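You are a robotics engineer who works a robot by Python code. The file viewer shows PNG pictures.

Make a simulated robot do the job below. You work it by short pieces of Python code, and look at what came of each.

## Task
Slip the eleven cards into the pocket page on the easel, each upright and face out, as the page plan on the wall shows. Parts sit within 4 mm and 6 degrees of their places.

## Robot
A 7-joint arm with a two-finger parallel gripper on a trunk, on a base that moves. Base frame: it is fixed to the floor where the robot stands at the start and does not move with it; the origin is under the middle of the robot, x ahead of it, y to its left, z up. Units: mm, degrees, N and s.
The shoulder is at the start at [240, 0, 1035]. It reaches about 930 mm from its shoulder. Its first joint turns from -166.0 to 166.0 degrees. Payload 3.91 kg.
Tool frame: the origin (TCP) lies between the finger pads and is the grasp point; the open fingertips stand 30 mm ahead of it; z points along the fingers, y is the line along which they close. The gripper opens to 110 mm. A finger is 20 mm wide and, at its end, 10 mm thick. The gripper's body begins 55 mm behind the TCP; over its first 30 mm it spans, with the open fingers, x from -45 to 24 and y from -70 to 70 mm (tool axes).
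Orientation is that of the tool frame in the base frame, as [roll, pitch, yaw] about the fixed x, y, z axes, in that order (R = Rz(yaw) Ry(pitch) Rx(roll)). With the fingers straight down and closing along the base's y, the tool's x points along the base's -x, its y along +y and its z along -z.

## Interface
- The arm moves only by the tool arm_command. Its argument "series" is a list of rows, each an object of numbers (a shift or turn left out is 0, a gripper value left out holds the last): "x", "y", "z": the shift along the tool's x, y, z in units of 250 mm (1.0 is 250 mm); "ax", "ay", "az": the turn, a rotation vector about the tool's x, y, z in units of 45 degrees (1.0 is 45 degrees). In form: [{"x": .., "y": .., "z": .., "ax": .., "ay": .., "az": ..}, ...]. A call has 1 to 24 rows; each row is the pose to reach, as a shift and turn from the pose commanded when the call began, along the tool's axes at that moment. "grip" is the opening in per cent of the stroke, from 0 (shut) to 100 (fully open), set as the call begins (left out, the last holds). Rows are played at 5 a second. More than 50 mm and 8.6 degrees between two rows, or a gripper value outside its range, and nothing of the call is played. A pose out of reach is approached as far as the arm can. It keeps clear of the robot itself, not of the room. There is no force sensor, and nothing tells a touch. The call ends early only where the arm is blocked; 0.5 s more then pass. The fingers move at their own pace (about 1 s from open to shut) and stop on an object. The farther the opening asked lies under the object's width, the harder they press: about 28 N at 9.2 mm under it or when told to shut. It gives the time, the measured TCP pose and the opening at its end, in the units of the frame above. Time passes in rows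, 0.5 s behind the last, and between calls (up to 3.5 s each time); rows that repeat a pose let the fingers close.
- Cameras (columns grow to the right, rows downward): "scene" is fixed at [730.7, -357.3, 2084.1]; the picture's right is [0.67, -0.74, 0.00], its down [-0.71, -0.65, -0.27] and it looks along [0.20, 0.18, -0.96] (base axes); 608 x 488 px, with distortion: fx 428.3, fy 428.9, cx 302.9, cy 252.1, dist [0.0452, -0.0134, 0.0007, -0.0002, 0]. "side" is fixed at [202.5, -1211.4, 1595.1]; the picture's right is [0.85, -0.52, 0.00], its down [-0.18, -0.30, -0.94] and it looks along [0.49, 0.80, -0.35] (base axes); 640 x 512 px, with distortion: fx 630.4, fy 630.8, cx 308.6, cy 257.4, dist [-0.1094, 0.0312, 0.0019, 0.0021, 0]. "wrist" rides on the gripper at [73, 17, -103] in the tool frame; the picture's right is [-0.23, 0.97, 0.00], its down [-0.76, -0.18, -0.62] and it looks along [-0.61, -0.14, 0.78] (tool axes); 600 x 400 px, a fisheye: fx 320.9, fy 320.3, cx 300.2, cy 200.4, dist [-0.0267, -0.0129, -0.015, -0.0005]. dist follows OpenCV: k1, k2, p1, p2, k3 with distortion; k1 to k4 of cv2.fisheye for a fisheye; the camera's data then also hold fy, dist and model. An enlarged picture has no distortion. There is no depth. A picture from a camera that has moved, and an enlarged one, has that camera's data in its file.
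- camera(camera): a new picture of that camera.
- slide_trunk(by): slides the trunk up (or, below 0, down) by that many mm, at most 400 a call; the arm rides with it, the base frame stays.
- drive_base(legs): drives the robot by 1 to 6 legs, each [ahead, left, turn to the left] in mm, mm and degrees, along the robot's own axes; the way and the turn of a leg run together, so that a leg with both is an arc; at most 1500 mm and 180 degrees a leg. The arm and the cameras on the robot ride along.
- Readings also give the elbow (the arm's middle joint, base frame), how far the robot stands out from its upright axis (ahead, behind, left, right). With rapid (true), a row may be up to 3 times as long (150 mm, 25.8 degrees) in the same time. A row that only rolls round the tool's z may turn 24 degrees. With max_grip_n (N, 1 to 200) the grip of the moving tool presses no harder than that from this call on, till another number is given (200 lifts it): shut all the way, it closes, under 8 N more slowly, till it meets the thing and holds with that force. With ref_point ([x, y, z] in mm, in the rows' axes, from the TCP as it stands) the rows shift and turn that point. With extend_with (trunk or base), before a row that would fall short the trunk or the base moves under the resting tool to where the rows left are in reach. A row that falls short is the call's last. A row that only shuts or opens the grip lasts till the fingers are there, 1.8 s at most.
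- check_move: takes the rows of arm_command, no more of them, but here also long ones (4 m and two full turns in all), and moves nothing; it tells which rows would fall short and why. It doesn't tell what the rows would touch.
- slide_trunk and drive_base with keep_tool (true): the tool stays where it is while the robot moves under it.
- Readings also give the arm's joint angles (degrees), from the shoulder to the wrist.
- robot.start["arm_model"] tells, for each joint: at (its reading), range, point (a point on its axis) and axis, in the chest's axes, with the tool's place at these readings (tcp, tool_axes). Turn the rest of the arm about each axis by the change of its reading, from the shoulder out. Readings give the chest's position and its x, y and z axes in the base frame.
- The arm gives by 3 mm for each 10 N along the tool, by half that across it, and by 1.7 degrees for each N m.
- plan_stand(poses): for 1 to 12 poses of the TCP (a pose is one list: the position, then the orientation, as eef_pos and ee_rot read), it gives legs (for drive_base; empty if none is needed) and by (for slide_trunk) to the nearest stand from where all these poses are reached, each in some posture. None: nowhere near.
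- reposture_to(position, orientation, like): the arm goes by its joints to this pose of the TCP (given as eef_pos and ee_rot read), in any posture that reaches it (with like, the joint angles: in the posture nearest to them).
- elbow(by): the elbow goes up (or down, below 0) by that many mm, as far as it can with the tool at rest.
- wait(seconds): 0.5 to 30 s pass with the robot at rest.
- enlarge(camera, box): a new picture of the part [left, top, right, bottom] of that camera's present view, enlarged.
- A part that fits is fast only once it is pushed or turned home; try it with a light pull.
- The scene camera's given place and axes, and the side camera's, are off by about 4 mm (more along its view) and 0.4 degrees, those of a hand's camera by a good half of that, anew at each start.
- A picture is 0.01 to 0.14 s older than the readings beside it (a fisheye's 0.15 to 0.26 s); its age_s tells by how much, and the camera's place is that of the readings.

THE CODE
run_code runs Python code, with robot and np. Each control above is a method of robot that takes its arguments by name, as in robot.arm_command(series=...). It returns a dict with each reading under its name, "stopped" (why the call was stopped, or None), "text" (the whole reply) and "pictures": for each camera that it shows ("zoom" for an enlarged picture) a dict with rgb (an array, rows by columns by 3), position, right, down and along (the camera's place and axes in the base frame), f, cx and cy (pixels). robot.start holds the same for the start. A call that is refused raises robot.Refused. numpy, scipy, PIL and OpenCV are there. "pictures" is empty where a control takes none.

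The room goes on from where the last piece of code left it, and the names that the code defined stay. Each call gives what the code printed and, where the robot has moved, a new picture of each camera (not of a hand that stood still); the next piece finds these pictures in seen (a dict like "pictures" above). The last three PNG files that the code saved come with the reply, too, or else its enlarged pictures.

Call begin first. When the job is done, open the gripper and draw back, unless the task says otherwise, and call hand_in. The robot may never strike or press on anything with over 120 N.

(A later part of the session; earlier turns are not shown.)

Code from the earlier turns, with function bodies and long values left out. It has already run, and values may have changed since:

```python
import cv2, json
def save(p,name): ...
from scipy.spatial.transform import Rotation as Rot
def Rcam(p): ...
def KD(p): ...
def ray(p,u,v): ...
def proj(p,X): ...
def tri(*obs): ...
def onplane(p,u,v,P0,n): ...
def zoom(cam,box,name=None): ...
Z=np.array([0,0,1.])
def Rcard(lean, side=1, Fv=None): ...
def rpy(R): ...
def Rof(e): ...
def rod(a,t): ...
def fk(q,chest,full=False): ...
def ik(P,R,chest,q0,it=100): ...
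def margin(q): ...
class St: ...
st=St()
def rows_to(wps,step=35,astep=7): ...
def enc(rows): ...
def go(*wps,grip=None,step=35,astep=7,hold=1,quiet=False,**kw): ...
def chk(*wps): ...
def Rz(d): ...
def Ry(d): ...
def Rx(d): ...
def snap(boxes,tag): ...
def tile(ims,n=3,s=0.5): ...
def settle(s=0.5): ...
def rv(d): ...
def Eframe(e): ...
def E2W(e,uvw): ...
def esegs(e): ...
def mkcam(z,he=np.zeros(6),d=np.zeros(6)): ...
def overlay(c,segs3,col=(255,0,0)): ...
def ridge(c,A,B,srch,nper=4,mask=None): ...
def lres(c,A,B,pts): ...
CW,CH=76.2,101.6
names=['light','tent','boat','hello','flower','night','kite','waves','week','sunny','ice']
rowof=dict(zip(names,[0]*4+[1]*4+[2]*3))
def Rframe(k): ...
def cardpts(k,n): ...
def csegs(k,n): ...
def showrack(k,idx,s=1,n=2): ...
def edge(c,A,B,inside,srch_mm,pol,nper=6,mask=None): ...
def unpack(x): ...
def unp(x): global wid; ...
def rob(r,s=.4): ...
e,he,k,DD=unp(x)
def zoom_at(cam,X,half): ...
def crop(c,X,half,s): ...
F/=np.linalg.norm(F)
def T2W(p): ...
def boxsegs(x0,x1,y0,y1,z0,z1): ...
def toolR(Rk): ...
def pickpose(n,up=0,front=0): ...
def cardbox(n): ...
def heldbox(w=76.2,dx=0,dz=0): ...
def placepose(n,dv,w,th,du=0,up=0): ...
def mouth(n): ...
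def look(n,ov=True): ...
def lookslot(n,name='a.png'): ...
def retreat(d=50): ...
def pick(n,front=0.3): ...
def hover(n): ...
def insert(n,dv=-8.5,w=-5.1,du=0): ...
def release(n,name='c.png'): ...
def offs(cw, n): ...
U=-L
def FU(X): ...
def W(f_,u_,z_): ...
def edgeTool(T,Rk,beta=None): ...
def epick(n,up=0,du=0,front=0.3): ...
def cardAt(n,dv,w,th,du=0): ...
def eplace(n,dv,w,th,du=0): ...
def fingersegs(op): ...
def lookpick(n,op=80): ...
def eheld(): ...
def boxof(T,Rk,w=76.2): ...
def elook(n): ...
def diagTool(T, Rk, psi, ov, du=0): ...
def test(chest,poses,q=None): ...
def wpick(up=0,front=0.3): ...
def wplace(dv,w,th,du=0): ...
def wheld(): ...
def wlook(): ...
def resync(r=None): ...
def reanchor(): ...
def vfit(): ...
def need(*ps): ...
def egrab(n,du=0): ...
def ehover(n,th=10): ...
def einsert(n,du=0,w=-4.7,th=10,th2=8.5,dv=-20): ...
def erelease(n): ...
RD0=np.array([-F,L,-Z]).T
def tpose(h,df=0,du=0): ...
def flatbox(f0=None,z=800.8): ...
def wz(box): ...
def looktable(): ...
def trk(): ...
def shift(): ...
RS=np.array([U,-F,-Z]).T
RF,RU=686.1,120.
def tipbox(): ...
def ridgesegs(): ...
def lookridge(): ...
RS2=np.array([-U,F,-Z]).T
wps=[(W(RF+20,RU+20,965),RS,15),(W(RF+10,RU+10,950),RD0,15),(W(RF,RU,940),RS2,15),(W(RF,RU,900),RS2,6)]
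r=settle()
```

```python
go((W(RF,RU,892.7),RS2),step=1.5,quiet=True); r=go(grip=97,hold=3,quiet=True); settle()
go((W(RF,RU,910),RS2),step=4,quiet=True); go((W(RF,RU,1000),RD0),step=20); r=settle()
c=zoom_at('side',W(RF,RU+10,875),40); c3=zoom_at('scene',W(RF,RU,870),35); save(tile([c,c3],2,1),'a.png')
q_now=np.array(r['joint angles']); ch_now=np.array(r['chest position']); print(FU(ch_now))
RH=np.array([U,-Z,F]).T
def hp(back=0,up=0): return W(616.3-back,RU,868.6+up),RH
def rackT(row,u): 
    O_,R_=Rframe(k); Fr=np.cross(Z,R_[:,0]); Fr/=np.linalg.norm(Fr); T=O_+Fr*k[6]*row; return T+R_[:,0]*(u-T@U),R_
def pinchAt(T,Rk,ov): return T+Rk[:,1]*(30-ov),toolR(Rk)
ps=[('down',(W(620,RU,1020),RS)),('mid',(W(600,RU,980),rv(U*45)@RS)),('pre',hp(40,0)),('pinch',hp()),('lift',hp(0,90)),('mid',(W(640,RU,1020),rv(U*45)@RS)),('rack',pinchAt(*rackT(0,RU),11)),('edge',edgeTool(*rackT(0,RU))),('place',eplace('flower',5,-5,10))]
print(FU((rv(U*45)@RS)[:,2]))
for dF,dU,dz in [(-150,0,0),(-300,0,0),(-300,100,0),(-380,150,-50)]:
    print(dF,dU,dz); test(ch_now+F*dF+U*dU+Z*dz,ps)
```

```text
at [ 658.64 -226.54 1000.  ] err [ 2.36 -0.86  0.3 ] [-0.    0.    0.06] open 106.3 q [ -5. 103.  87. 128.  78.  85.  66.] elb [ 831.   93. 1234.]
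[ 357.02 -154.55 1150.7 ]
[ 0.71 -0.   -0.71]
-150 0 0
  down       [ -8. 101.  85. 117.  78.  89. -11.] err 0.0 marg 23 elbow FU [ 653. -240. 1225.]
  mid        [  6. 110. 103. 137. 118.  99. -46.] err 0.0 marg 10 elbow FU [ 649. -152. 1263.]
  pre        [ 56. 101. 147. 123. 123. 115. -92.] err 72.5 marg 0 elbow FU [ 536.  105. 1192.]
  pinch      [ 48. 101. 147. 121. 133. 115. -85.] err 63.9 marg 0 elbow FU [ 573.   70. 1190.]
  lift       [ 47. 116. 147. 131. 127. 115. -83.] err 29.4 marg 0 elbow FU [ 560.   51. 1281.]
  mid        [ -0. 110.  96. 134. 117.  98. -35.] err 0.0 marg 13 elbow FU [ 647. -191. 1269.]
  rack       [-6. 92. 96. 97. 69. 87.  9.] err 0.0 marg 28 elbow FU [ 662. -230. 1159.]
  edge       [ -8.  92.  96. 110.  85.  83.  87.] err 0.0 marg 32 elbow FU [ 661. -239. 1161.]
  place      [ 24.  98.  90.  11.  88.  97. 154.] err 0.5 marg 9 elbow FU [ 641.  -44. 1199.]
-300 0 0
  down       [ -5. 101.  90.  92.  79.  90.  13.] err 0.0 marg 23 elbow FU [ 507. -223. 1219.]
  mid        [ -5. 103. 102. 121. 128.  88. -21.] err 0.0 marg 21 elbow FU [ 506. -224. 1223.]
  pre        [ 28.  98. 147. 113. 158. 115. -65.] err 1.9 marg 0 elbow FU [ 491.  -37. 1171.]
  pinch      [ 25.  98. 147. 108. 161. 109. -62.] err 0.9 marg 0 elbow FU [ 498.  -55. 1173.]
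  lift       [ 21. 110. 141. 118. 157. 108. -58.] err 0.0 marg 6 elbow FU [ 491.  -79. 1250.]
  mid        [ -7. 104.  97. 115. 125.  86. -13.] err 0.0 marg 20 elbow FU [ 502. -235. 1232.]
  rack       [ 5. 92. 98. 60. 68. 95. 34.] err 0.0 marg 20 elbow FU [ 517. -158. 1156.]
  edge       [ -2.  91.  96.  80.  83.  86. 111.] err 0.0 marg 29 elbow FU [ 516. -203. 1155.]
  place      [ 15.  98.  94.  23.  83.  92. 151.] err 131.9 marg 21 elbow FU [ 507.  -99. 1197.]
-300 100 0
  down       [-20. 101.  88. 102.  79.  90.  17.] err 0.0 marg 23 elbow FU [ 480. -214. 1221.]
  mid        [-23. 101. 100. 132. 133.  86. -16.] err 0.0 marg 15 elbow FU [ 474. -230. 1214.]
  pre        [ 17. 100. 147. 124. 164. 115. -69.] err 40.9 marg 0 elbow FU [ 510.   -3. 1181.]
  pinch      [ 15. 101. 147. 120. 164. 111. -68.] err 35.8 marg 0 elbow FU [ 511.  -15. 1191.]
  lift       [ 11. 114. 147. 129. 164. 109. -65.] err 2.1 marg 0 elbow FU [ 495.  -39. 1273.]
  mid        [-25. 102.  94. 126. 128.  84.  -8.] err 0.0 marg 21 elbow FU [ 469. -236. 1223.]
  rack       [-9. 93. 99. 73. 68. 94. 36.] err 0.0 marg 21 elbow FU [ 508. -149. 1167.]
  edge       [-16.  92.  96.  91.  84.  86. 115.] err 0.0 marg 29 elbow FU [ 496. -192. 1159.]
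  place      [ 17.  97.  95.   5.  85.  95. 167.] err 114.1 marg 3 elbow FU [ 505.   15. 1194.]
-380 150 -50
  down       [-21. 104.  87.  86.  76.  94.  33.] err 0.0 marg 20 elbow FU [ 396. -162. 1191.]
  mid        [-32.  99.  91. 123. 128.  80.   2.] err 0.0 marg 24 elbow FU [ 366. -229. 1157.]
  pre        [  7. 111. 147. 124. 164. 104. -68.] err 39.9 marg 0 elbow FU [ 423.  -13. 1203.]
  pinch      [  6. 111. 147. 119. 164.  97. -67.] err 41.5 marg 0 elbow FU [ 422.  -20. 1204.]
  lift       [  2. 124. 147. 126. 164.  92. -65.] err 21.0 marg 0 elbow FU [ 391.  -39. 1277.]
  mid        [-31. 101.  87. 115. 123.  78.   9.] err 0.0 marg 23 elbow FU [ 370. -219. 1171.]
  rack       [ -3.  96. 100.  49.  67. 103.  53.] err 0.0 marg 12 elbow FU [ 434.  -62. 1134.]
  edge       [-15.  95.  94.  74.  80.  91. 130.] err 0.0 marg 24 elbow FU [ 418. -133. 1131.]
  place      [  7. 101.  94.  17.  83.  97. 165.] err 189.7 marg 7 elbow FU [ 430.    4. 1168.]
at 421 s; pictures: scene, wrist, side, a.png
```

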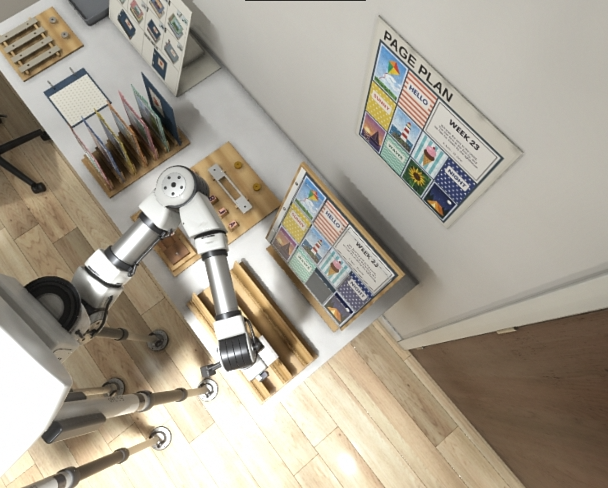

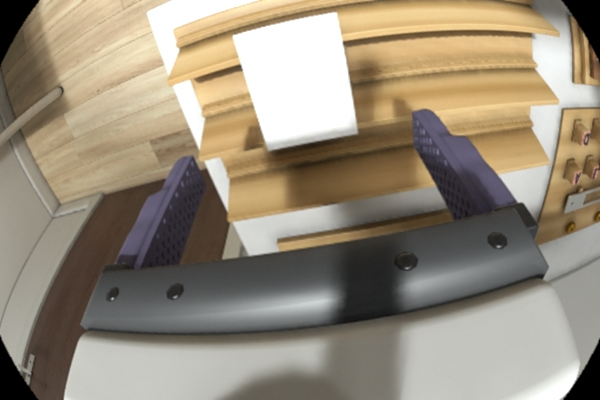

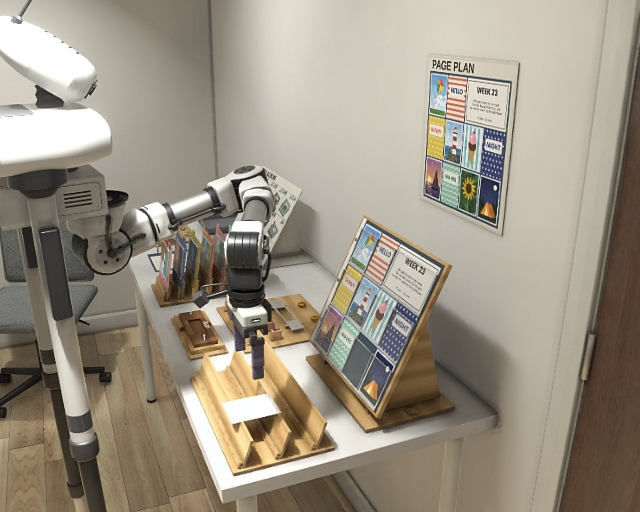

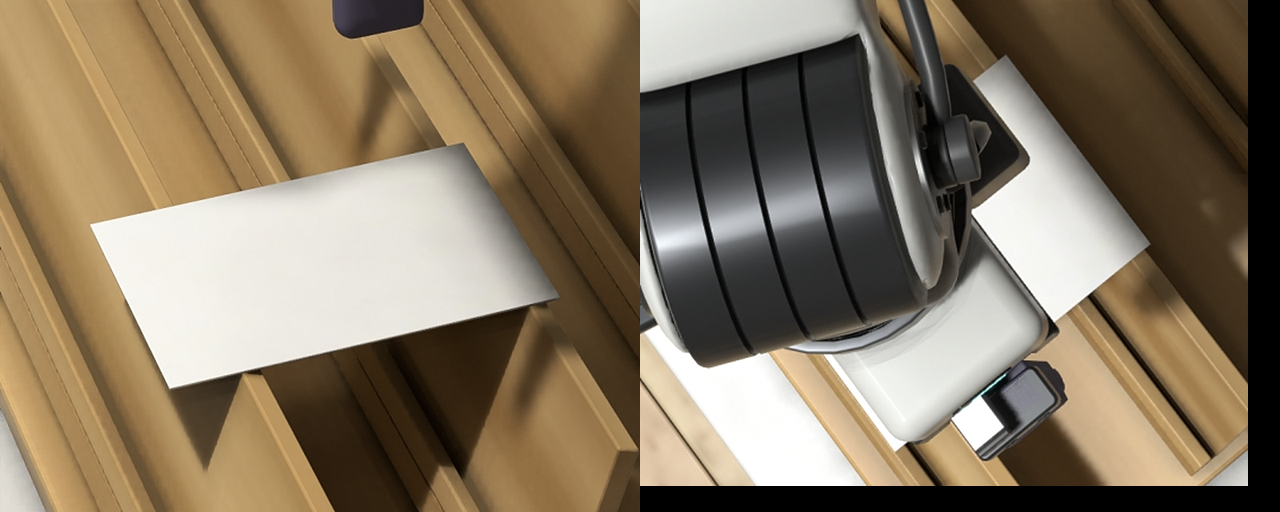

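```python
print(FU(tri((c,557,297),(c3,1150-640,244))[0]),FU(tri((c,464,142),(c3,1005-640,55))[0]),FU(tri((c,170,388),(c3,897-640,449))[0]))
for uv in [(91,225),(170,388),(557,297),(464,142)]: print(FU(onplane(c,*uv,[0,0,868.8],Z)))
Th=W(635.3,RU,868.5); Rkh=np.array([U,-F,-Z]).T   # right, up, face normal of the lying card
def hp(psi,back=0,up=0): return diagTool(Th-F*back+Z*up,Rkh,psi,11)
def pitched(a,T): return T,rv(U*a)@Rkh
print(FU(pitched(-110,Th)[1][:,1]),FU(pitched(-110,Th)[1][:,2]))
def scan(chest,psi):
    ps=[diagTool(*pitched(-90,W(600,RU,1000)),psi,11),diagTool(*pitched(-45,W(600,RU,950)),psi,11),hp(psi,40),hp(psi),hp(psi,0,90),diagTool(*pitched(-45,W(640,RU,1000)),psi,11),diagTool(*rackT(0,RU),psi,11),edgeTool(*rackT(0,RU))]
    q=q_now.copy();out=[]
    for P,R in ps:
        q,er=ik(P,R,chest,q,60); out.append((er,margin(q),fk(q,chest,True)[2][3]))
    return max(o[0] for o in out),min(o[1] for o in out),max(FU(o[2])[0] for o in out),min(o[2][2] for o in out)
for psi in (0,25):
  for dF in (-250,-350):
    for dU in (0,100):
      for dz in (-100,-220):
        print(psi,dF,dU,dz,np.round(scan(ch_now+F*dF+U*dU+Z*dz,psi),1))
```

```text
[736.44 160.07 869.61] [737.16  84.14 869.81] [635.96 159.32 869.15]
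[636.39  82.88 868.8 ]
[636.05 158.81 868.8 ]
[736.78 158.93 868.8 ]
[738.1   82.86 868.8 ]
[ 0.34 -0.    0.94] [-0.94 -0.    0.34]
0 -250 0 -100 [   1.5    0.   562.5 1105.9]
0 -250 0 -220 [  12.4    0.   548.5 1045. ]
0 -250 100 -100 [  40.8    0.   543.9 1108.9]
0 -250 100 -220 [  18.4    0.   531.9 1046.7]
0 -350 0 -100 [   0.     2.1  463.9 1093.9]
0 -350 0 -220 [  35.9    0.   449.9 1029.1]
0 -350 100 -100 [   5.6    0.   461.4 1106.3]
0 -350 100 -220 [   3.8    0.   447.  1047.1]
25 -250 0 -100 [  96.3    0.   559.8 1053.6]
25 -250 0 -220 [ 82.9   0.  550.3 986. ]
25 -250 100 -100 [ 157.1    0.   533.4 1069.4]
25 -250 100 -220 [157.3   0.  524.  962.7]
25 -350 0 -100 [ 126.     0.   464.5 1068.2]
25 -350 0 -220 [ 109.2    0.   460.  1002.1]
25 -350 100 -100 [223.9   0.  433.2 690.4]
25 -350 100 -220 [ 49.7   0.  451.9 588.8]
at 421 s; pictures: none, as the robot has not moved
```

```python
Th=W(636.0,120.9,868.6)
def interp(ps,P0,R0,step=40,astep=15):
    out=[];Pa,Ra=P0,R0
    for P,R in ps:
        rv_=Rot.from_matrix(Ra.T@R).as_rotvec(); n_=max(1,int(np.ceil(max(np.linalg.norm(P-Pa)/step,np.degrees(np.linalg.norm(rv_))/astep))))
        out+=[(Pa+(P-Pa)*i/n_,Ra@Rot.from_rotvec(rv_*i/n_).as_matrix()) for i in range(1,n_+1)]; Pa,Ra=P,R
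    return out
def scan(d,psi,verbose=False):
    chest=ch_now+d
    ps=[diagTool(*pitched(-90,W(560,RU,960)),psi,11),diagTool(*pitched(-45,W(580,RU,930)),psi,11),hp(psi,40),hp(psi),hp(psi,0,90),diagTool(*pitched(-45,W(640,RU,1000)),psi,11),diagTool(*pitched(-90,W(660,RU,1030)),psi,11)]
    q=q_now.copy();out=[]
    for P,R in interp(ps,st.P+d,st.R):
        q,er=ik(P,R,chest,q,25); out.append((er,margin(q),fk(q,chest,True)[2][3]))
        if verbose: print(FU(P).round(0),q.round(0),round(er,1),FU(out[-1][2]).round(0))
    return max(o[0] for o in out),min(o[1] for o in out),max(FU(o[2])[0] for o in out),min(o[2][2] for o in out)
for psi in (0,25):
  for dF in (-350,-480):
    for dU in (0,150):
      for dz in (-100,-250,-350):
        print(psi,dF,dU,dz,np.round(scan(F*dF+U*dU+Z*dz,psi),1))
```

```text
0 -350 0 -100 [   0.     1.5  455.5 1130.7]
0 -350 0 -250 [ 12.6   0.  452.  986.9]
0 -350 0 -350 [ 55.2   0.  451.2 890.1]
0 -350 150 -100 [  44.2    0.   449.6 1115.4]
0 -350 150 -250 [ 25.7   0.  448.5 986.9]
0 -350 150 -350 [ 82.9   0.  448.9 888.8]
0 -480 0 -100 [  45.1    0.   331.8 1110.1]
0 -480 0 -250 [ 95.3   0.  322.5 983.7]
0 -480 0 -350 [1452.8    0.   322.2  528.6]
0 -480 150 -100 [  45.4    0.   320.6 1077.4]
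0 -480 150 -250 [ 53.1   0.  320.2 969. ]
0 -480 150 -350 [ 87.4   0.  319.8 885.8]
25 -350 0 -100 [ 127.2    0.   452.5 1049.7]
25 -350 0 -250 [ 87.8   0.  451.1 943.3]
25 -350 0 -350 [ 20.    0.  451.1 875.3]
25 -350 150 -100 [190.1   0.  448.3 690.7]
25 -350 150 -250 [ 22.4   0.  447.6 611.8]
25 -350 150 -350 [  1.3   0.  448.4 713.9]
25 -480 0 -100 [189.4   0.  328.7 938.2]
25 -480 0 -250 [ 93.9   0.  322.2 838.2]
25 -480 0 -350 [103.7   0.  322.  803.4]
25 -480 150 -100 [  4.2   0.  330.4 724.9]
25 -480 150 -250 [ 40.2   0.  319.7 681.1]
25 -480 150 -350 [ 81.8   1.2 319.4 709.5]
at 421 s; pictures: none, as the robot has not moved
```

```python
for a in [(-350,0,-100,0),(-480,150,-250,0),(-350,150,-350,25)]:
    print(a); scan(F*a[0]+U*a[1]+Z*a[2],a[3],True)
```

```text
(-350, 0, -100, 0)
[368. 120. 911.] [ -7. 102.  86. 125.  77.  86.  58.] 0.0 [ 453. -231. 1131.]
[400. 120. 923.] [ -8. 103.  85. 120.  77.  88.  51.] 0.0 [ 452. -238. 1132.]
[432. 120. 934.] [ -8. 103.  85. 115.  76.  89.  43.] 0.0 [ 450. -241. 1135.]
[464. 120. 945.] [ -8. 104.  85. 110.  75.  90.  35.] 0.0 [ 449. -241. 1139.]
[496. 120. 956.] [ -8. 104.  85. 104.  75.  92.  28.] 0.0 [ 449. -238. 1143.]
[528. 120. 968.] [ -7. 105.  85.  98.  75.  93.  20.] 0.0 [ 449. -232. 1147.]
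[560. 120. 979.] [ -5. 106.  86.  91.  74.  94.  12.] 0.0 [ 450. -223. 1150.]
[562. 120. 970.] [ -7. 106.  86.  99.  84.  90.   7.] 0.0 [ 446. -233. 1155.]
[563. 120. 961.] [ -8. 107.  88. 106.  96.  87.  -0.] 0.0 [ 445. -239. 1155.]
[565. 120. 952.] [ -8. 107.  90. 113. 108.  87.  -7.] 0.0 [ 445. -240. 1154.]
[567. 120. 943.] [ -8. 107.  94. 118. 121.  89. -15.] 0.0 [ 447. -235. 1152.]
[569. 120. 925.] [ -5. 107. 102. 122. 135.  91. -23.] 0.0 [ 451. -221. 1147.]
[572. 120. 906.] [ -1. 107. 111. 123. 147.  96. -32.] 0.0 [ 454. -196. 1144.]
[574. 121. 887.] [  6. 108. 123. 121. 157. 101. -41.] 0.0 [ 455. -158. 1142.]
[577. 121. 869.] [ 16. 108. 136. 117. 162. 108. -52.] 0.0 [ 451. -106. 1139.]
[617. 121. 869.] [ 15. 109. 137. 112. 163. 101. -52.] 0.0 [ 450. -111. 1143.]
[617. 121. 899.] [ 13. 112. 134. 114. 161. 101. -49.] 0.0 [ 446. -122. 1164.]
[617. 121. 929.] [ 10. 115. 130. 116. 160. 100. -46.] 0.0 [ 441. -136. 1181.]
[617. 121. 959.] [  7. 117. 126. 118. 159.  99. -43.] 0.0 [ 437. -153. 1194.]
[619. 121. 972.] [ -0. 116. 114. 118. 151.  92. -33.] 0.0 [ 437. -190. 1196.]
[622. 120. 986.] [ -5. 113. 103. 117. 140.  88. -22.] 0.0 [ 437. -220. 1186.]
[ 624.  120. 1000.] [ -8. 111.  94. 113. 129.  86. -11.] 0.0 [ 439. -236. 1175.]
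[ 627.  120. 1013.] [ -8. 108.  88. 107. 117.  87.  -1.] 0.0 [ 442. -239. 1166.]
[ 635.  120. 1022.] [ -7. 107.  84.  98. 106.  89.   8.] 0.0 [ 445. -232. 1159.]
[ 643.  120. 1031.] [ -4. 106.  82.  87.  96.  93.  16.] 0.0 [ 449. -216. 1156.]
[ 652.  120. 1040.] [ -0. 106.  81.  75.  87.  98.  23.] 0.0 [ 451. -193. 1157.]
[ 660.  120. 1049.] [  5. 107.  83.  60.  78. 104.  31.] 0.0 [ 450. -159. 1160.]
(-480, 150, -250, 0)
[236. 258. 769.] [ -9. 103.  84. 126.  76.  87.  64.] 0.0 [320. -94. 983.]
[265. 245. 788.] [-12. 103.  82. 123.  75.  89.  62.] 0.0 [ 314. -113.  987.]
[295. 233. 807.] [-15. 104.  80. 120.  73.  91.  60.] 0.0 [ 308. -128.  994.]
[324. 220. 826.] [-17. 105.  79. 116.  72.  93.  58.] 0.0 [ 302. -140. 1001.]
[354. 208. 845.] [-18. 106.  78. 111.  71.  95.  56.] 0.0 [ 297. -147. 1009.]
[383. 195. 864.] [-19. 108.  78. 106.  70.  96.  54.] 0.0 [ 292. -151. 1017.]
[413. 183. 884.] [-19. 109.  78. 100.  69.  98.  52.] 0.0 [ 289. -151. 1025.]
[442. 170. 903.] [-19. 110.  78.  94.  69. 100.  51.] 0.0 [ 287. -148. 1032.]
[472. 158. 922.] [-18. 112.  79.  86.  69. 102.  49.] 0.0 [ 287. -141. 1040.]
[501. 145. 941.] [-16. 113.  80.  78.  69. 104.  47.] 0.0 [ 288. -130. 1047.]
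[531. 133. 960.] [-14. 114.  81.  69.  70. 106.  46.] 0.0 [ 290. -114. 1054.]
[560. 120. 979.] [-10. 116.  84.  58.  71. 108.  46.] 0.0 [ 293.  -90. 1060.]
[562. 120. 970.] [-16. 115.  80.  72.  77.  99.  40.] 0.0 [ 283. -127. 1058.]
[563. 120. 961.] [-21. 113.  77.  83.  87.  92.  34.] 0.0 [ 276. -157. 1048.]
[565. 120. 952.] [-25. 110.  76.  94.  98.  87.  28.] 0.0 [ 271. -181. 1035.]
[567. 120. 943.] [-28. 108.  76. 103. 111.  82.  21.] 0.0 [ 267. -199. 1020.]
[569. 120. 925.] [-30. 105.  79. 111. 126.  79.  13.] 0.0 [ 265. -214. 1001.]
[572. 120. 906.] [-32. 103.  85. 117. 143.  77.   4.] 0.0 [ 265. -222.  983.]
[574. 121. 887.] [-31. 101.  92. 120. 161.  77.  -5.] 0.0 [ 268. -223.  969.]
[577. 121. 869.] [-20. 124. 121. 120. 164.  77. -41.] 27.5 [ 261. -142. 1087.]
[617. 121. 869.] [-16. 124. 126. 112. 164.  72. -44.] 33.8 [ 269. -124. 1085.]
[617. 121. 899.] [-20. 124. 118. 113. 164.  70. -38.] 19.6 [ 259. -144. 1088.]
[617. 121. 929.] [-25. 121. 109. 112. 164.  70. -29.] 9.5 [ 254. -168. 1079.]
[617. 121. 959.] [-28. 117. 100. 112. 164.  70. -20.] 2.9 [ 254. -189. 1058.]
[619. 121. 972.] [-30. 114.  90. 109. 148.  67.  -3.] 0.0 [ 255. -200. 1045.]
[622. 120. 986.] [-29. 111.  82. 103. 132.  70.  12.] 0.0 [ 261. -197. 1037.]
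[ 624.  120. 1000.] [-25. 110.  77.  94. 119.  75.  24.] 0.0 [ 271. -181. 1034.]
[ 627.  120. 1013.] [-21. 111.  73.  83. 109.  83.  34.] 0.0 [ 282. -156. 1037.]
[ 635.  120. 1022.] [-14. 112.  73.  69. 101.  91.  43.] 0.0 [ 294. -118. 1043.]
[ 643.  120. 1031.] [ -4. 114.  75.  49.  96.  99.  54.] 0.0 [ 301.  -62. 1054.]
[ 652.  120. 1040.] [ 18. 118.  83.   6.  97. 107.  76.] 13.7 [ 283.   64. 1071.]
[ 660.  120. 1049.] [  9. 117.  79.  20.  91. 115.  67.] 53.1 [ 292.   13. 1072.]
(-350, 150, -350, 25)
[356. 255. 680.] [-10. 102.  82. 128.  74.  87.  63.] 0.0 [ 448. -103.  882.]
[377. 240. 709.] [-15. 102.  77. 126.  71.  88.  60.] 0.0 [ 440. -131.  885.]
[397. 226. 739.] [-19. 103.  73. 123.  67.  90.  57.] 0.0 [ 430. -154.  890.]
[418. 211. 769.] [-22. 103.  70. 120.  64.  91.  55.] 0.0 [ 419. -174.  896.]
[438. 196. 798.] [-25. 104.  67. 116.  61.  92.  51.] 0.0 [ 409. -189.  903.]
[458. 181. 828.] [-28. 105.  65. 112.  58.  93.  48.] 0.0 [ 399. -201.  911.]
[479. 166. 858.] [-30. 107.  63. 108.  56.  95.  44.] 0.0 [ 390. -209.  919.]
[499. 152. 887.] [-31. 108.  61. 102.  55.  96.  41.] 0.0 [ 383. -215.  928.]
[519. 137. 917.] [-32. 110.  60.  97.  54.  97.  37.] 0.0 [ 377. -216.  938.]
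[540. 122. 947.] [-32. 111.  58.  91.  53.  99.  32.] 0.0 [ 373. -215.  948.]
[560. 107. 976.] [-32. 113.  58.  84.  53. 100.  28.] 0.0 [ 370. -210.  959.]
[562. 107. 968.] [-36. 111.  55.  93.  61.  94.  29.] 0.0 [ 360. -230.  949.]
[564. 107. 959.] [-39. 109.  53. 101.  70.  88.  29.] 0.0 [ 351. -249.  936.]
[566. 107. 950.] [-42. 106.  52. 110.  80.  82.  29.] 0.0 [ 343. -266.  920.]
[569. 107. 941.] [-44. 103.  52. 118.  91.  77.  28.] 0.0 [ 335. -281.  902.]
[571. 108. 923.] [-47.  99.  54. 127. 104.  71.  25.] 0.0 [ 328. -296.  876.]
[574. 108. 905.] [-49.  94.  59. 134. 121.  66.  22.] 0.0 [ 322. -307.  846.]
[577. 108. 887.] [-50.  88.  65. 139. 140.  63.  21.] 0.0 [ 321. -311.  802.]
[580. 108. 869.] [-50.  77.  71. 142. 160.  60.  25.] 0.0 [ 319. -305.  732.]
[620. 108. 869.] [-46.  74.  70. 136. 159.  57.  31.] 0.0 [ 332. -289.  714.]
[620. 108. 899.] [-44.  76.  65. 134. 155.  59.  33.] 0.0 [ 342. -284.  728.]
[620. 108. 929.] [-43.  79.  61. 132. 150.  61.  34.] 0.0 [ 351. -281.  749.]
[620. 108. 959.] [-41.  82.  57. 130. 146.  62.  34.] 0.0 [ 357. -278.  772.]
[622. 108. 972.] [-41.  89.  53. 125. 130.  67.  34.] 0.0 [ 361. -276.  819.]
[624. 108. 985.] [-39.  95.  51. 118. 115.  72.  35.] 0.0 [ 364. -267.  857.]
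[626. 108. 998.] [-37. 100.  49. 109. 103.  78.  36.] 0.0 [ 369. -252.  888.]
[ 629.  107. 1011.] [-33. 105.  48.  99.  92.  84.  38.] 0.0 [ 376. -232.  914.]
[ 636.  107. 1020.] [-29. 108.  49.  87.  84.  91.  40.] 0.0 [ 384. -207.  936.]
[ 644.  107. 1029.] [-24. 112.  52.  74.  76.  98.  41.] 0.0 [ 392. -176.  957.]
[ 652.  107. 1038.] [-18. 116.  56.  59.  70. 106.  44.] 0.0 [ 399. -137.  977.]
[ 660.  107. 1046.] [ -8. 121.  64.  38.  64. 115.  48.] 1.3 [ 401.  -80. 1000.]
at 421 s; pictures: none, as the robot has not moved
```

```python
for psi in (0,-10):
  for dF in (-310,-370):
    for dU in (-50,-120):
      for dz in (0,-70,-140):
        print(psi,dF,dU,dz,np.round(scan(F*dF+U*dU+Z*dz,psi),1))
```

```text
0 -310 -50 0 [   0.1    0.   503.6 1167.4]
0 -310 -50 -70 [   0.     3.5  496.8 1148.2]
0 -310 -50 -140 [   0.     3.5  494.  1093.7]
0 -310 -120 0 [   0.     2.8  503.  1153.8]
0 -310 -120 -70 [   0.     6.9  498.7 1134.7]
0 -310 -120 -140 [   0.     6.3  495.5 1093.6]
0 -370 -50 0 [   0.     1.5  444.7 1160.4]
0 -370 -50 -70 [   0.     3.   438.7 1137.4]
0 -370 -50 -140 [   0.     3.7  433.8 1093. ]
0 -370 -120 0 [   0.     4.1  443.3 1141.4]
0 -370 -120 -70 [   4.7    6.7  439.2 1121.4]
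0 -370 -120 -140 [  22.7    5.9  435.7 1091.8]
-10 -310 -50 0 [   0.     1.7  500.7 1160.3]
-10 -310 -50 -70 [   0.     0.8  495.2 1144.7]
-10 -310 -50 -140 [   0.     0.3  493.9 1097.5]
-10 -310 -120 0 [   0.     4.4  500.  1140.2]
-10 -310 -120 -70 [   0.     3.7  497.  1124.5]
-10 -310 -120 -140 [   2.8    0.   495.1 1097.4]
-10 -370 -50 0 [   0.     3.8  441.4 1148.1]
-10 -370 -50 -70 [   0.     6.4  435.5 1129.8]
-10 -370 -50 -140 [   7.7    0.4  433.8 1096.9]
-10 -370 -120 0 [  13.5    0.   440.4 1123.8]
-10 -370 -120 -70 [  26.8    5.6  437.1 1107.2]
-10 -370 -120 -140 [  46.     0.1  435.2 1082.7]
at 421 s; pictures: none, as the robot has not moved
```

```python
go((W(690,RU+30,1080),RS),grip=16,max_grip_n=20,step=20); settle()
wf=robot.camera(camera='wrist')['pictures']['wrist']
im=wf['rgb'].copy(); im=cv2.resize(im,None,fx=2,fy=2)
for cen,rad,col in [((-57,261),340,(255,0,0)),((-57,261),600,(0,0,255))]:
    a=np.linspace(0,2*np.pi,90); p=proj(wf,np.c_[cen[0]+rad*np.cos(a),cen[1]+rad*np.sin(a),0*a])*2
    cv2.polylines(im,[p.astype(np.int32)],True,col,1)
save(im,'a.png')
```

```text
at [ 657.77 -256.78 1080.  ] err [ 3.03 -0.72 -0.3 ] [ 0.02  0.1  -0.14] open 17.5 q [ -1. 109.  79. 120.  68.  89. -21.] elb [ 812.   71. 1277.]
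at 425 s; pictures: scene, wrist, side, a.png
```

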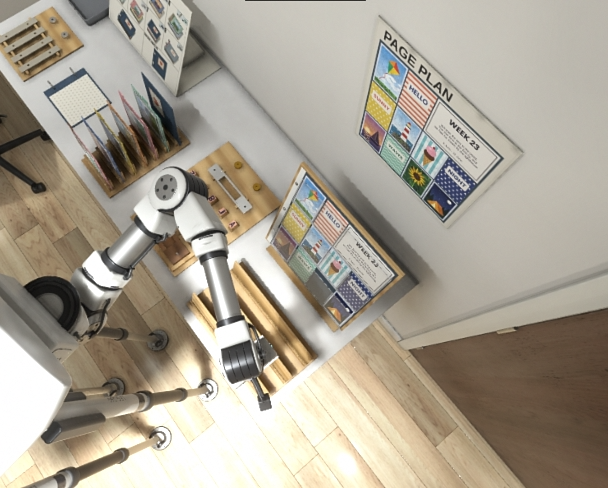

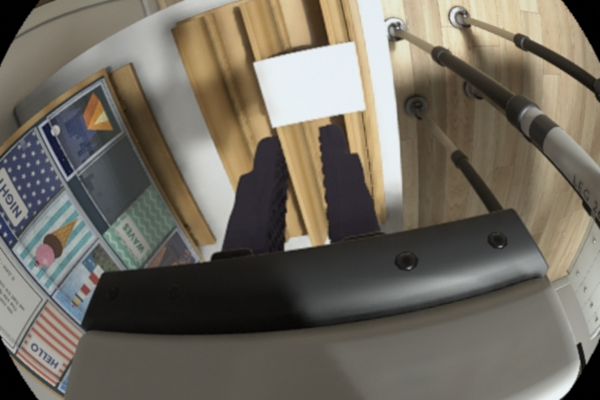

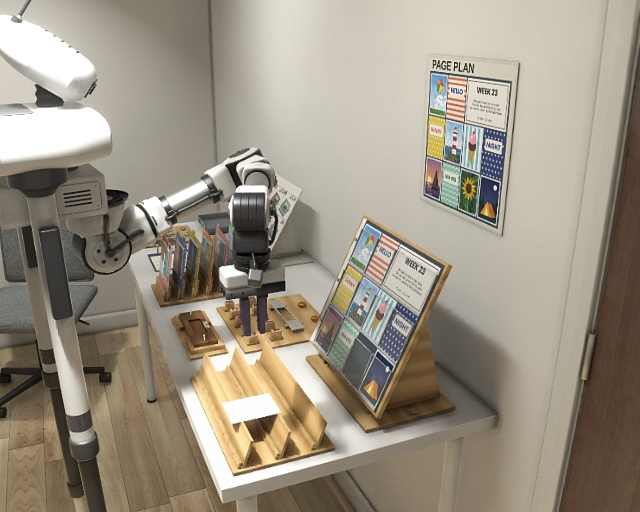

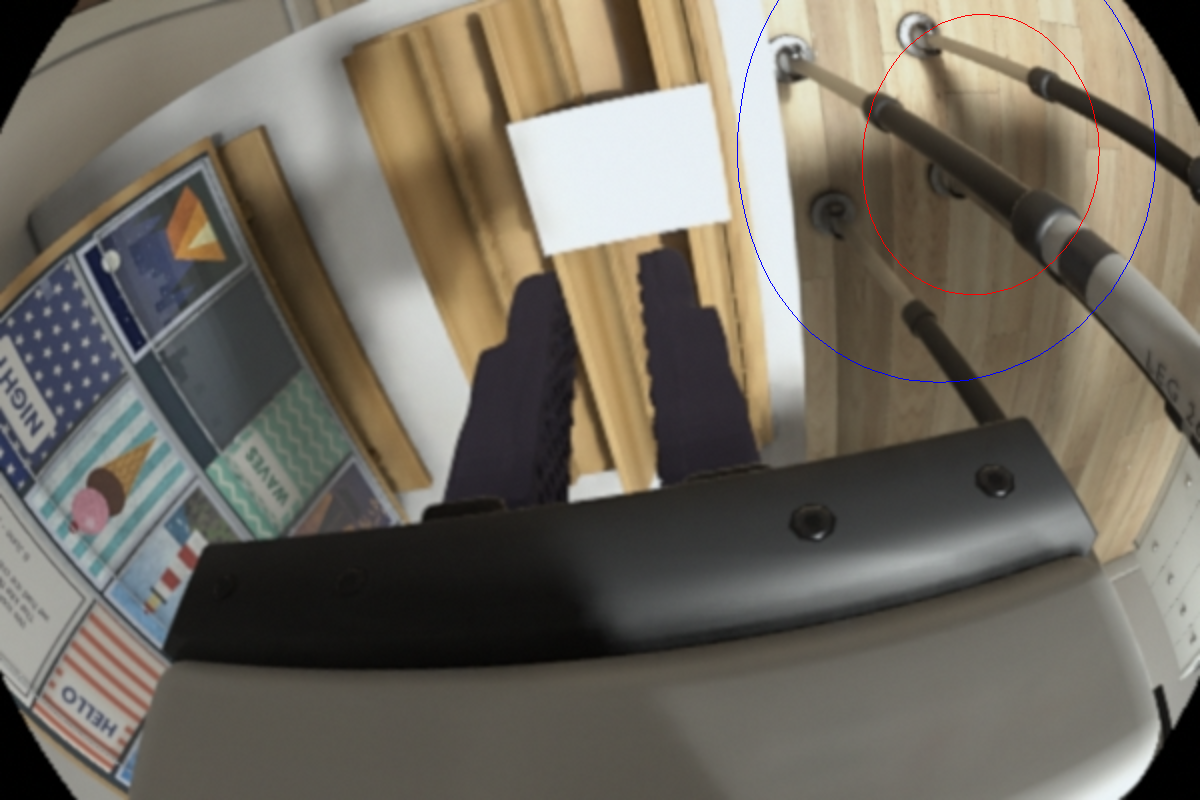

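```python
r=robot.drive_base(legs=[[-287,167,0]]); print(r['stopped'],r['robot x, y, heading'],r['chest position'])
r=robot.slide_trunk(by=float(1081-r['chest position'][2])); print(r['stopped'],r['chest position'])
resync()
for P in [(450,60,1000),(500,90,1000),(540,120,990),(560,120,1010),(540,100,990),(550,130,980),(560,120,985)]:
    go((W(*P),RS),quiet=True,step=30)
reanchor()
hpath=[diagTool(*pitched(-45,W(570,RU,930)),0,11),hp(0,45),hp(0),hp(0,0,90),diagTool(*pitched(-45,W(640,RU,1000)),0,11),diagTool(*pitched(-90,W(660,RU,1030)),0,11)]
chk(*hpath)
```

```text
None [-54.6, 260.7, 0.3] [87.4, 261.3, 1153.7]
None [88.0, 261.3, 1081.3]
reanchor 7 [0.18 0.81 0.23] [ 0.04  0.19 -0.12]
every row is in reach
at 435 s; pictures: scene, wrist, side
```

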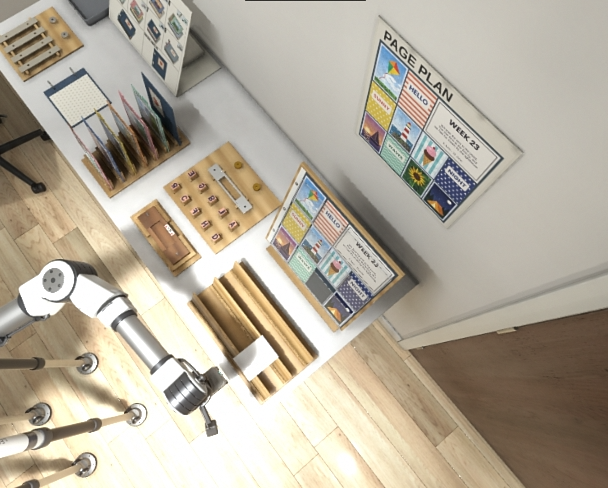

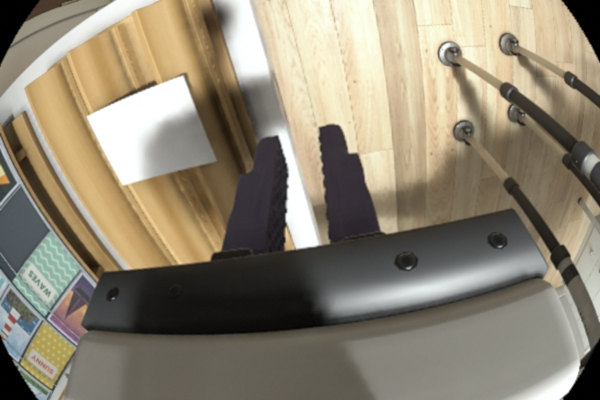

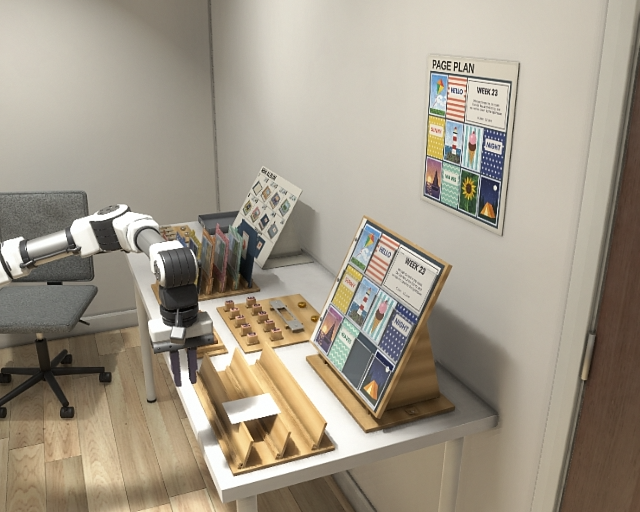

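```python
go(hpath[0],hpath[1],step=20,astep=5,grip=12); go(hp(0,21),step=6); r=settle(); print(r['opening'])
def lookh():
    cw=zoom_at('wrist',T2W((0,0,45)),80); c=zoom_at('side',Th+F*15,30); ims=[cw,c]
    save(tile(ims,2,1),'a.png'); save(tile([overlay(i,boxof(Th,Rkh)) for i in ims],2,1),'b.png'); return ims
ims=lookh()
```

```text
at [ 545.83 -209.46  868.6 ] err [ 1.47 -0.54 -0.3 ] [-0.1   0.02 -0.04] open 13.5 q [ 34. 101. 135. 101. 154. 109. -50.] elb [ 470.   43. 1125.]
at [ 569.53 -213.24  868.6 ] err [ 1.17 -0.16  0.  ] [-0.08  0.11 -0.04] open 13.5 q [ 33. 102. 136.  99. 154. 106. -49.] elb [ 474.   50. 1125.]
13.5
at 440 s; pictures: scene, wrist, side, a.png, b.png
```

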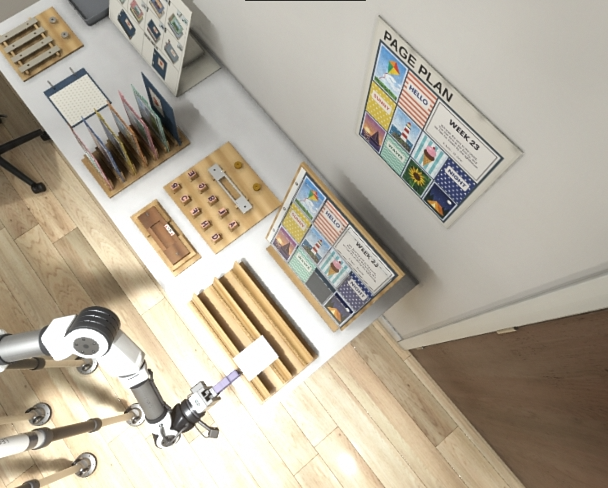

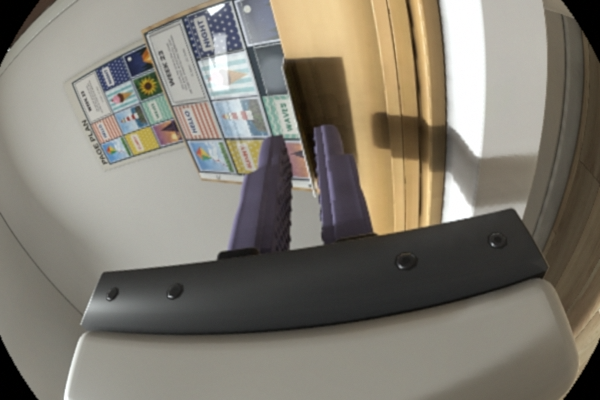

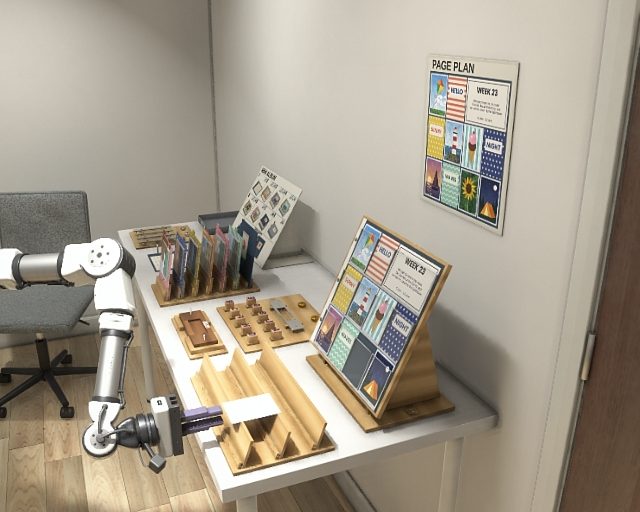

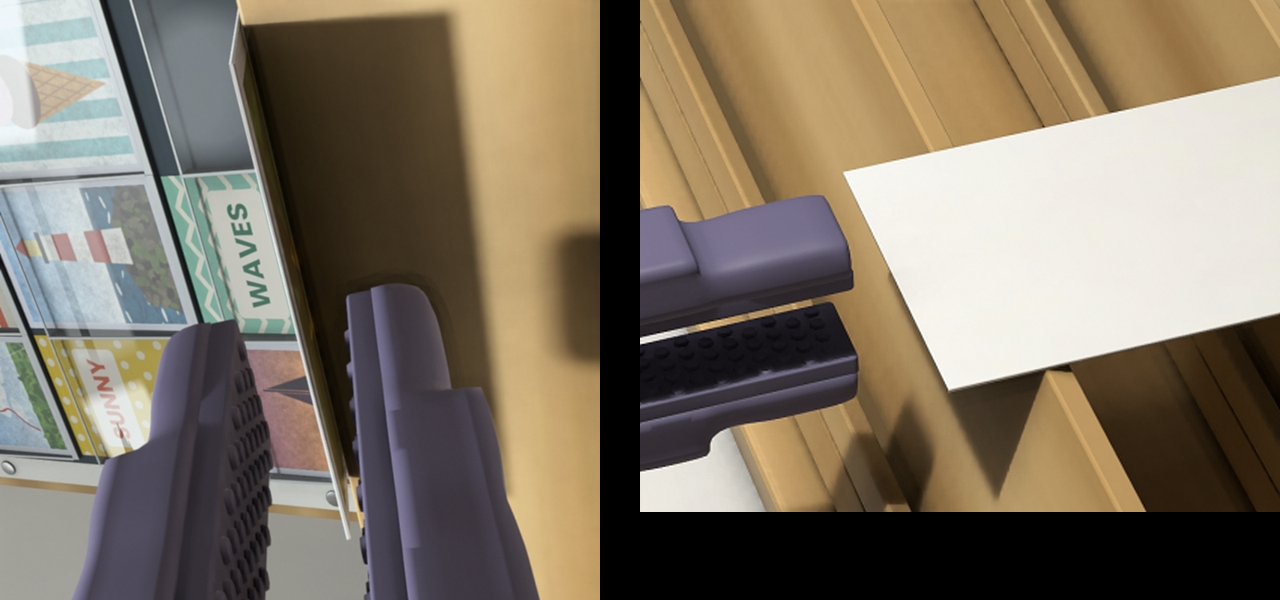

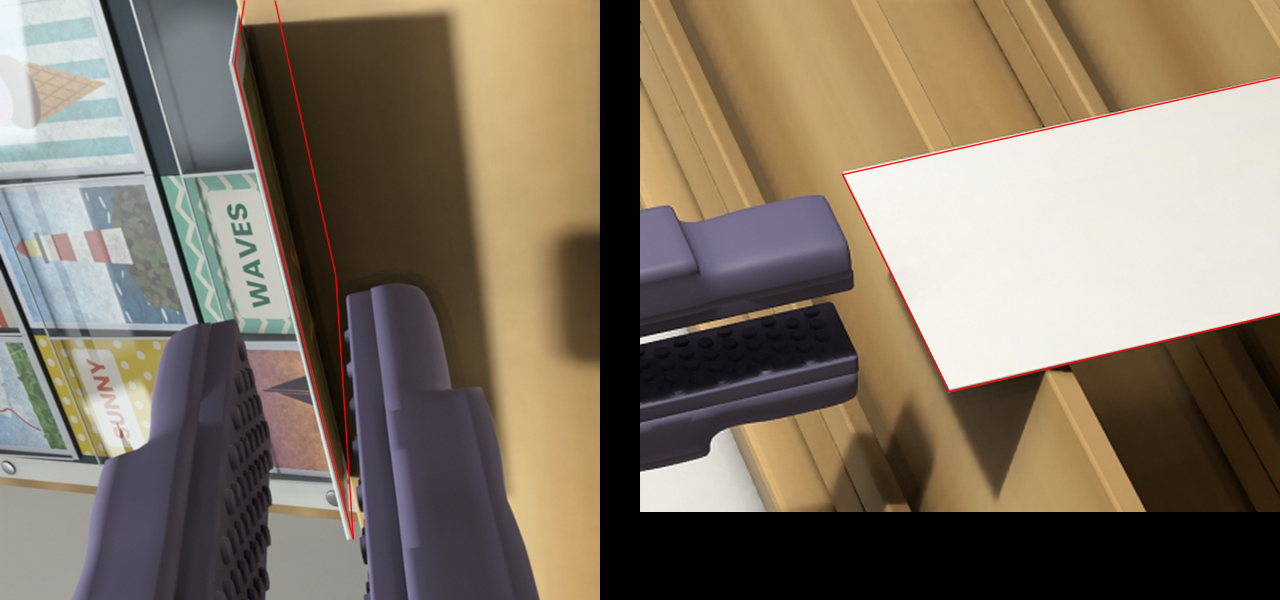

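```python
go(hp(0,21,1.0),grip=7.5,hold=3,quiet=True); go(hp(0,1,1.0),step=4); r=go(grip=0,hold=3,max_grip_n=20,quiet=True); r=settle(); print(r['opening'])
go(hp(0,1,15),step=4,quiet=True); go(hp(0,1,90),step=15); r=settle()
OV=10.0
cw=zoom_at('wrist',T2W((0,0,55)),90); c=zoom_at('side',T2W((0,0,60)),45)
save(tile([overlay(cw,heldbox()),overlay(c,heldbox())],2,1),'b.png')
```

```text
at [ 589.28 -216.39  869.6 ] err [ 3.72 -1.91  0.2 ] [ 0.17 -0.23 -0.04] open 8.4 q [ 32. 102. 136.  96. 155. 103. -48.] elb [ 480.   51. 1126.]
0.1
at [ 589.28 -216.39  958.6 ] err [ 1.12 -1.01  0.1 ] [-0.17  0.23 -0.04] open 0.1 q [ 29. 112. 131. 103. 150. 102. -44.] elb [ 473.   76. 1194.]
at 448 s; pictures: scene, wrist, side, b.png
```

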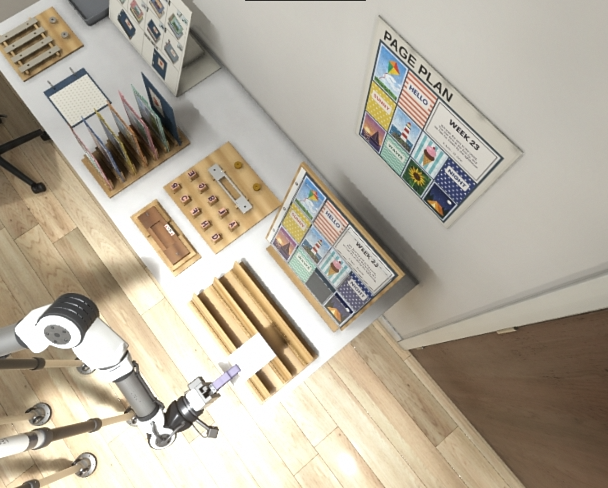

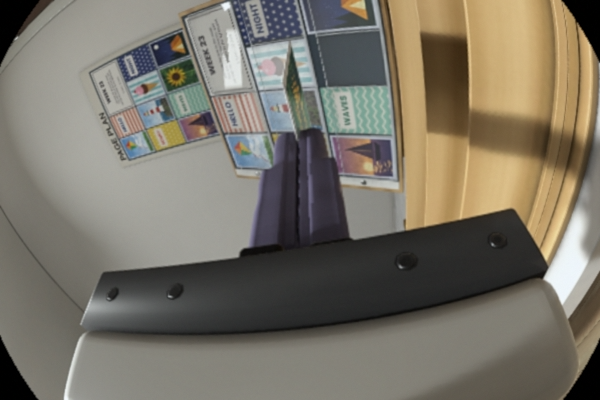

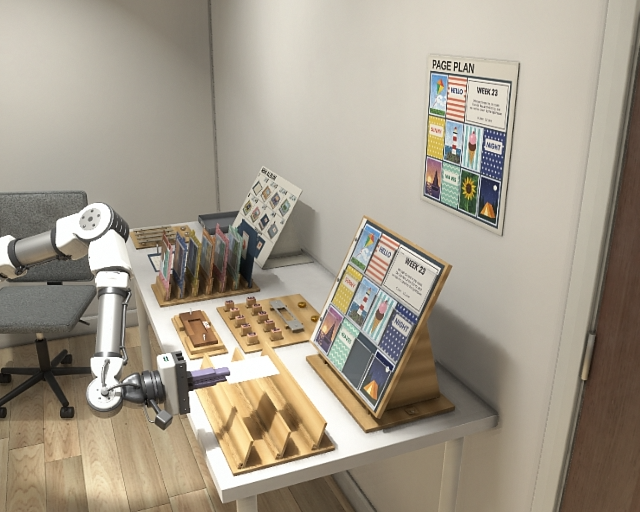

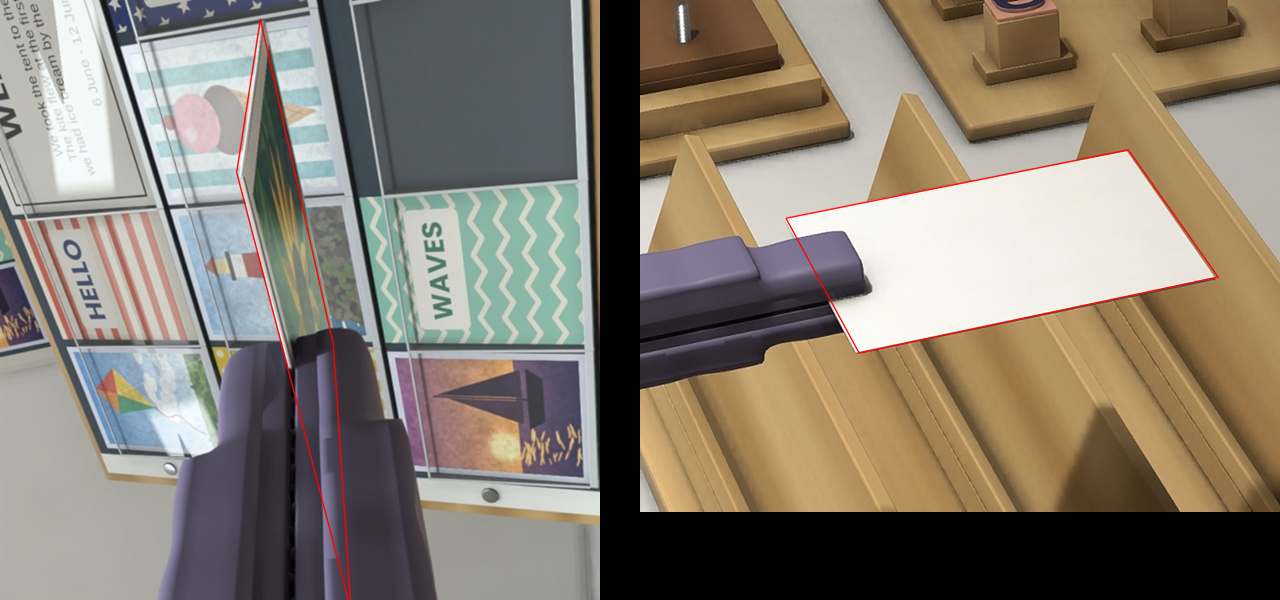

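```python
wps=[diagTool(*pitched(-45,W(590,RU,1000)),0,11),diagTool(*pitched(-90,W(540,RU-20,1010)),0,11),(W(470,30,1030),RS)]
need(*wps); go(*wps,step=20,astep=5); r=settle(); print(r['opening'])
r=robot.slide_trunk(by=float(1155-r['chest position'][2])); print(r['stopped'],r['chest position'])
r=robot.drive_base(legs=[[287,-169,0]]); print(r['stopped'],r['robot x, y, heading'],r['chest position'],r['opening'])
resync()
Rr=toolR(rackT(1,RU)[1])
for P in [(790,140,1090),(780,110,1080),(800,120,1070),(780,130,1060),(790,110,1070),(780,120,1050),(790,120,1060)]:
    go((W(*P),Rr),quiet=True,step=20,astep=5)
reanchor()
```

```text
at [ 459.41 -103.64 1030.  ] err [ 2.79 -1.16 -0.1 ] [-0.13 -0.18  0.16] open 0.1 q [ -3. 106.  78. 108.  71.  96.  -8.] elb [ 532.  246. 1184.]
0.1
None [87.6, 261.3, 1156.3]
None [237.0, 92.8, 0.3] [374.4, 92.3, 1154.8] 0.1
reanchor 7 [ 0.7  -0.62  0.67] [ 0.15 -0.06 -0.1 ]
at 464 s; pictures: scene, wrist, side
```

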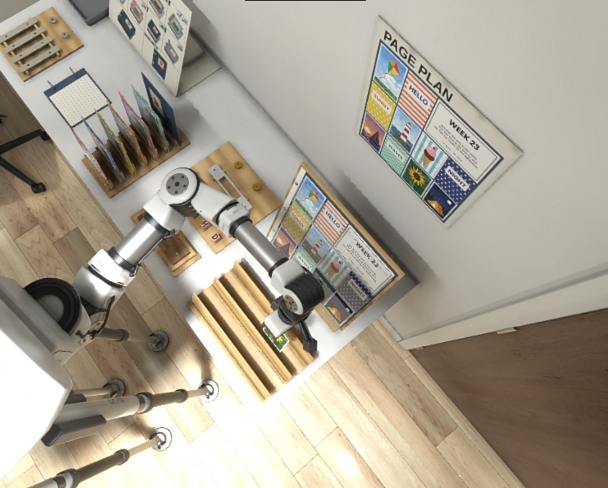

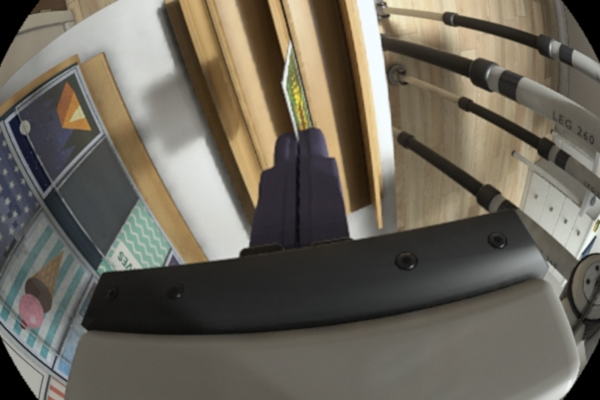

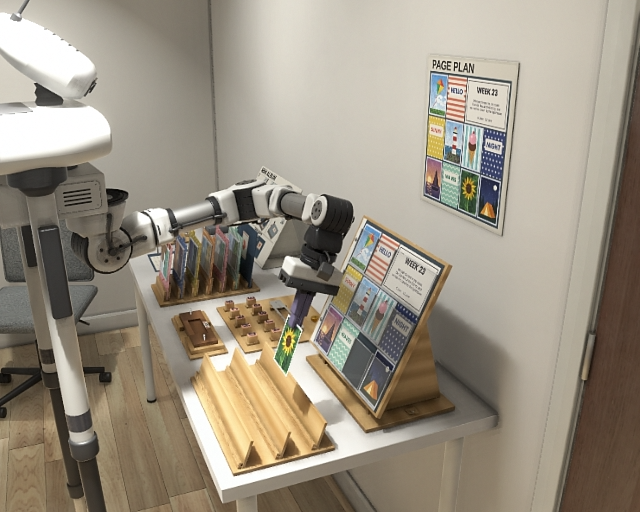

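```python
import inspect
print(k, names, rowof, st.P, FU(st.P))
```

```text
[681.57  23.05 911.68  -9.09  20.02  -0.06  74.93  38.1  127.75 216.83 306.14  38.32 127.94 216.86 306.07  84.28 216.97 306.02] ['light', 'tent', 'boat', 'hello', 'flower', 'night', 'kite', 'waves', 'week', 'sunny', 'ice'] {'light': 0, 'tent': 0, 'boat': 0, 'hello': 0, 'flower': 1, 'night': 1, 'kite': 1, 'waves': 1, 'week': 2, 'sunny': 2, 'ice': 2} [ 761.94 -243.52 1060.67] [ 790.78  120.5  1060.67]
at 464 s; pictures: none, as the robot has not moved
```

```python
T,Rk=rackT(1,RU); print(T,FU(T),Rk, OV, CH)
def rp(up,front=0.8,du=0): return pinchAt(T+Rk@[du,up,front],Rk,OV)
print(FU(rp(100)[0]),FU(rp(0)[0]))
need(rp(100),rp(40),rp(0))
go(rp(100),step=20); settle()
B=T2W([0,0,30-OV+CH/2])
cw=zoom_at('wrist',B,150); c=zoom_at('side',B-np.array([0,0,50]),60)
save(tile([cw,c],2,1),'a.png'); save(tile([overlay(cw,heldbox()),overlay(c,heldbox())],2,1),'b.png')
```

```text
[ 716.15 -235.71  911.91] [744.34 120.   911.91] [[-0.16  0.34 -0.93]
 [-0.99 -0.05  0.15]
 [ 0.    0.94  0.34]] 10.0 101.6
[ 784.67  119.9  1024.93] [750.43 119.98 930.97]
at [ 756.   -241.97 1024.93] err [ 1.4  -0.33 -1.23] [-0.22  0.21 -0.03] open 0.1 q [ -8.  93.  83. 104.  65.  96.   0.] elb [ 835.  106. 1176.]
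Traceback (most recent call last):
  File "code97", line 7, in <module>
    cw=zoom_at('wrist',B,150); c=zoom_at('side',B-np.array([0,0,50]),60)
  File "code19", line 9, in zoom_at
    p=proj(base,X)[0]; z=zoom(cam,[p[0]-half,p[1]-half*.8,p[0]+half,p[1]+half*.8])
                         ~~~~^^^^^^^^^^^^^^^^^^^^^^^^^^^^^^^^^^^^^^^^^^^^^^^^^^^^^
  File "code3", line 33, in zoom
    z=robot.enlarge(camera=cam,box=[int(b) for b in box])['pictures']['zoom']
      ~~~~~~~~~~~~~^^^^^^^^^^^^^^^^^^^^^^^^^^^^^^^^^^^^^^
Refused: -4 is not a number from 0 to 400
at 466 s; pictures: scene, wrist, side
```

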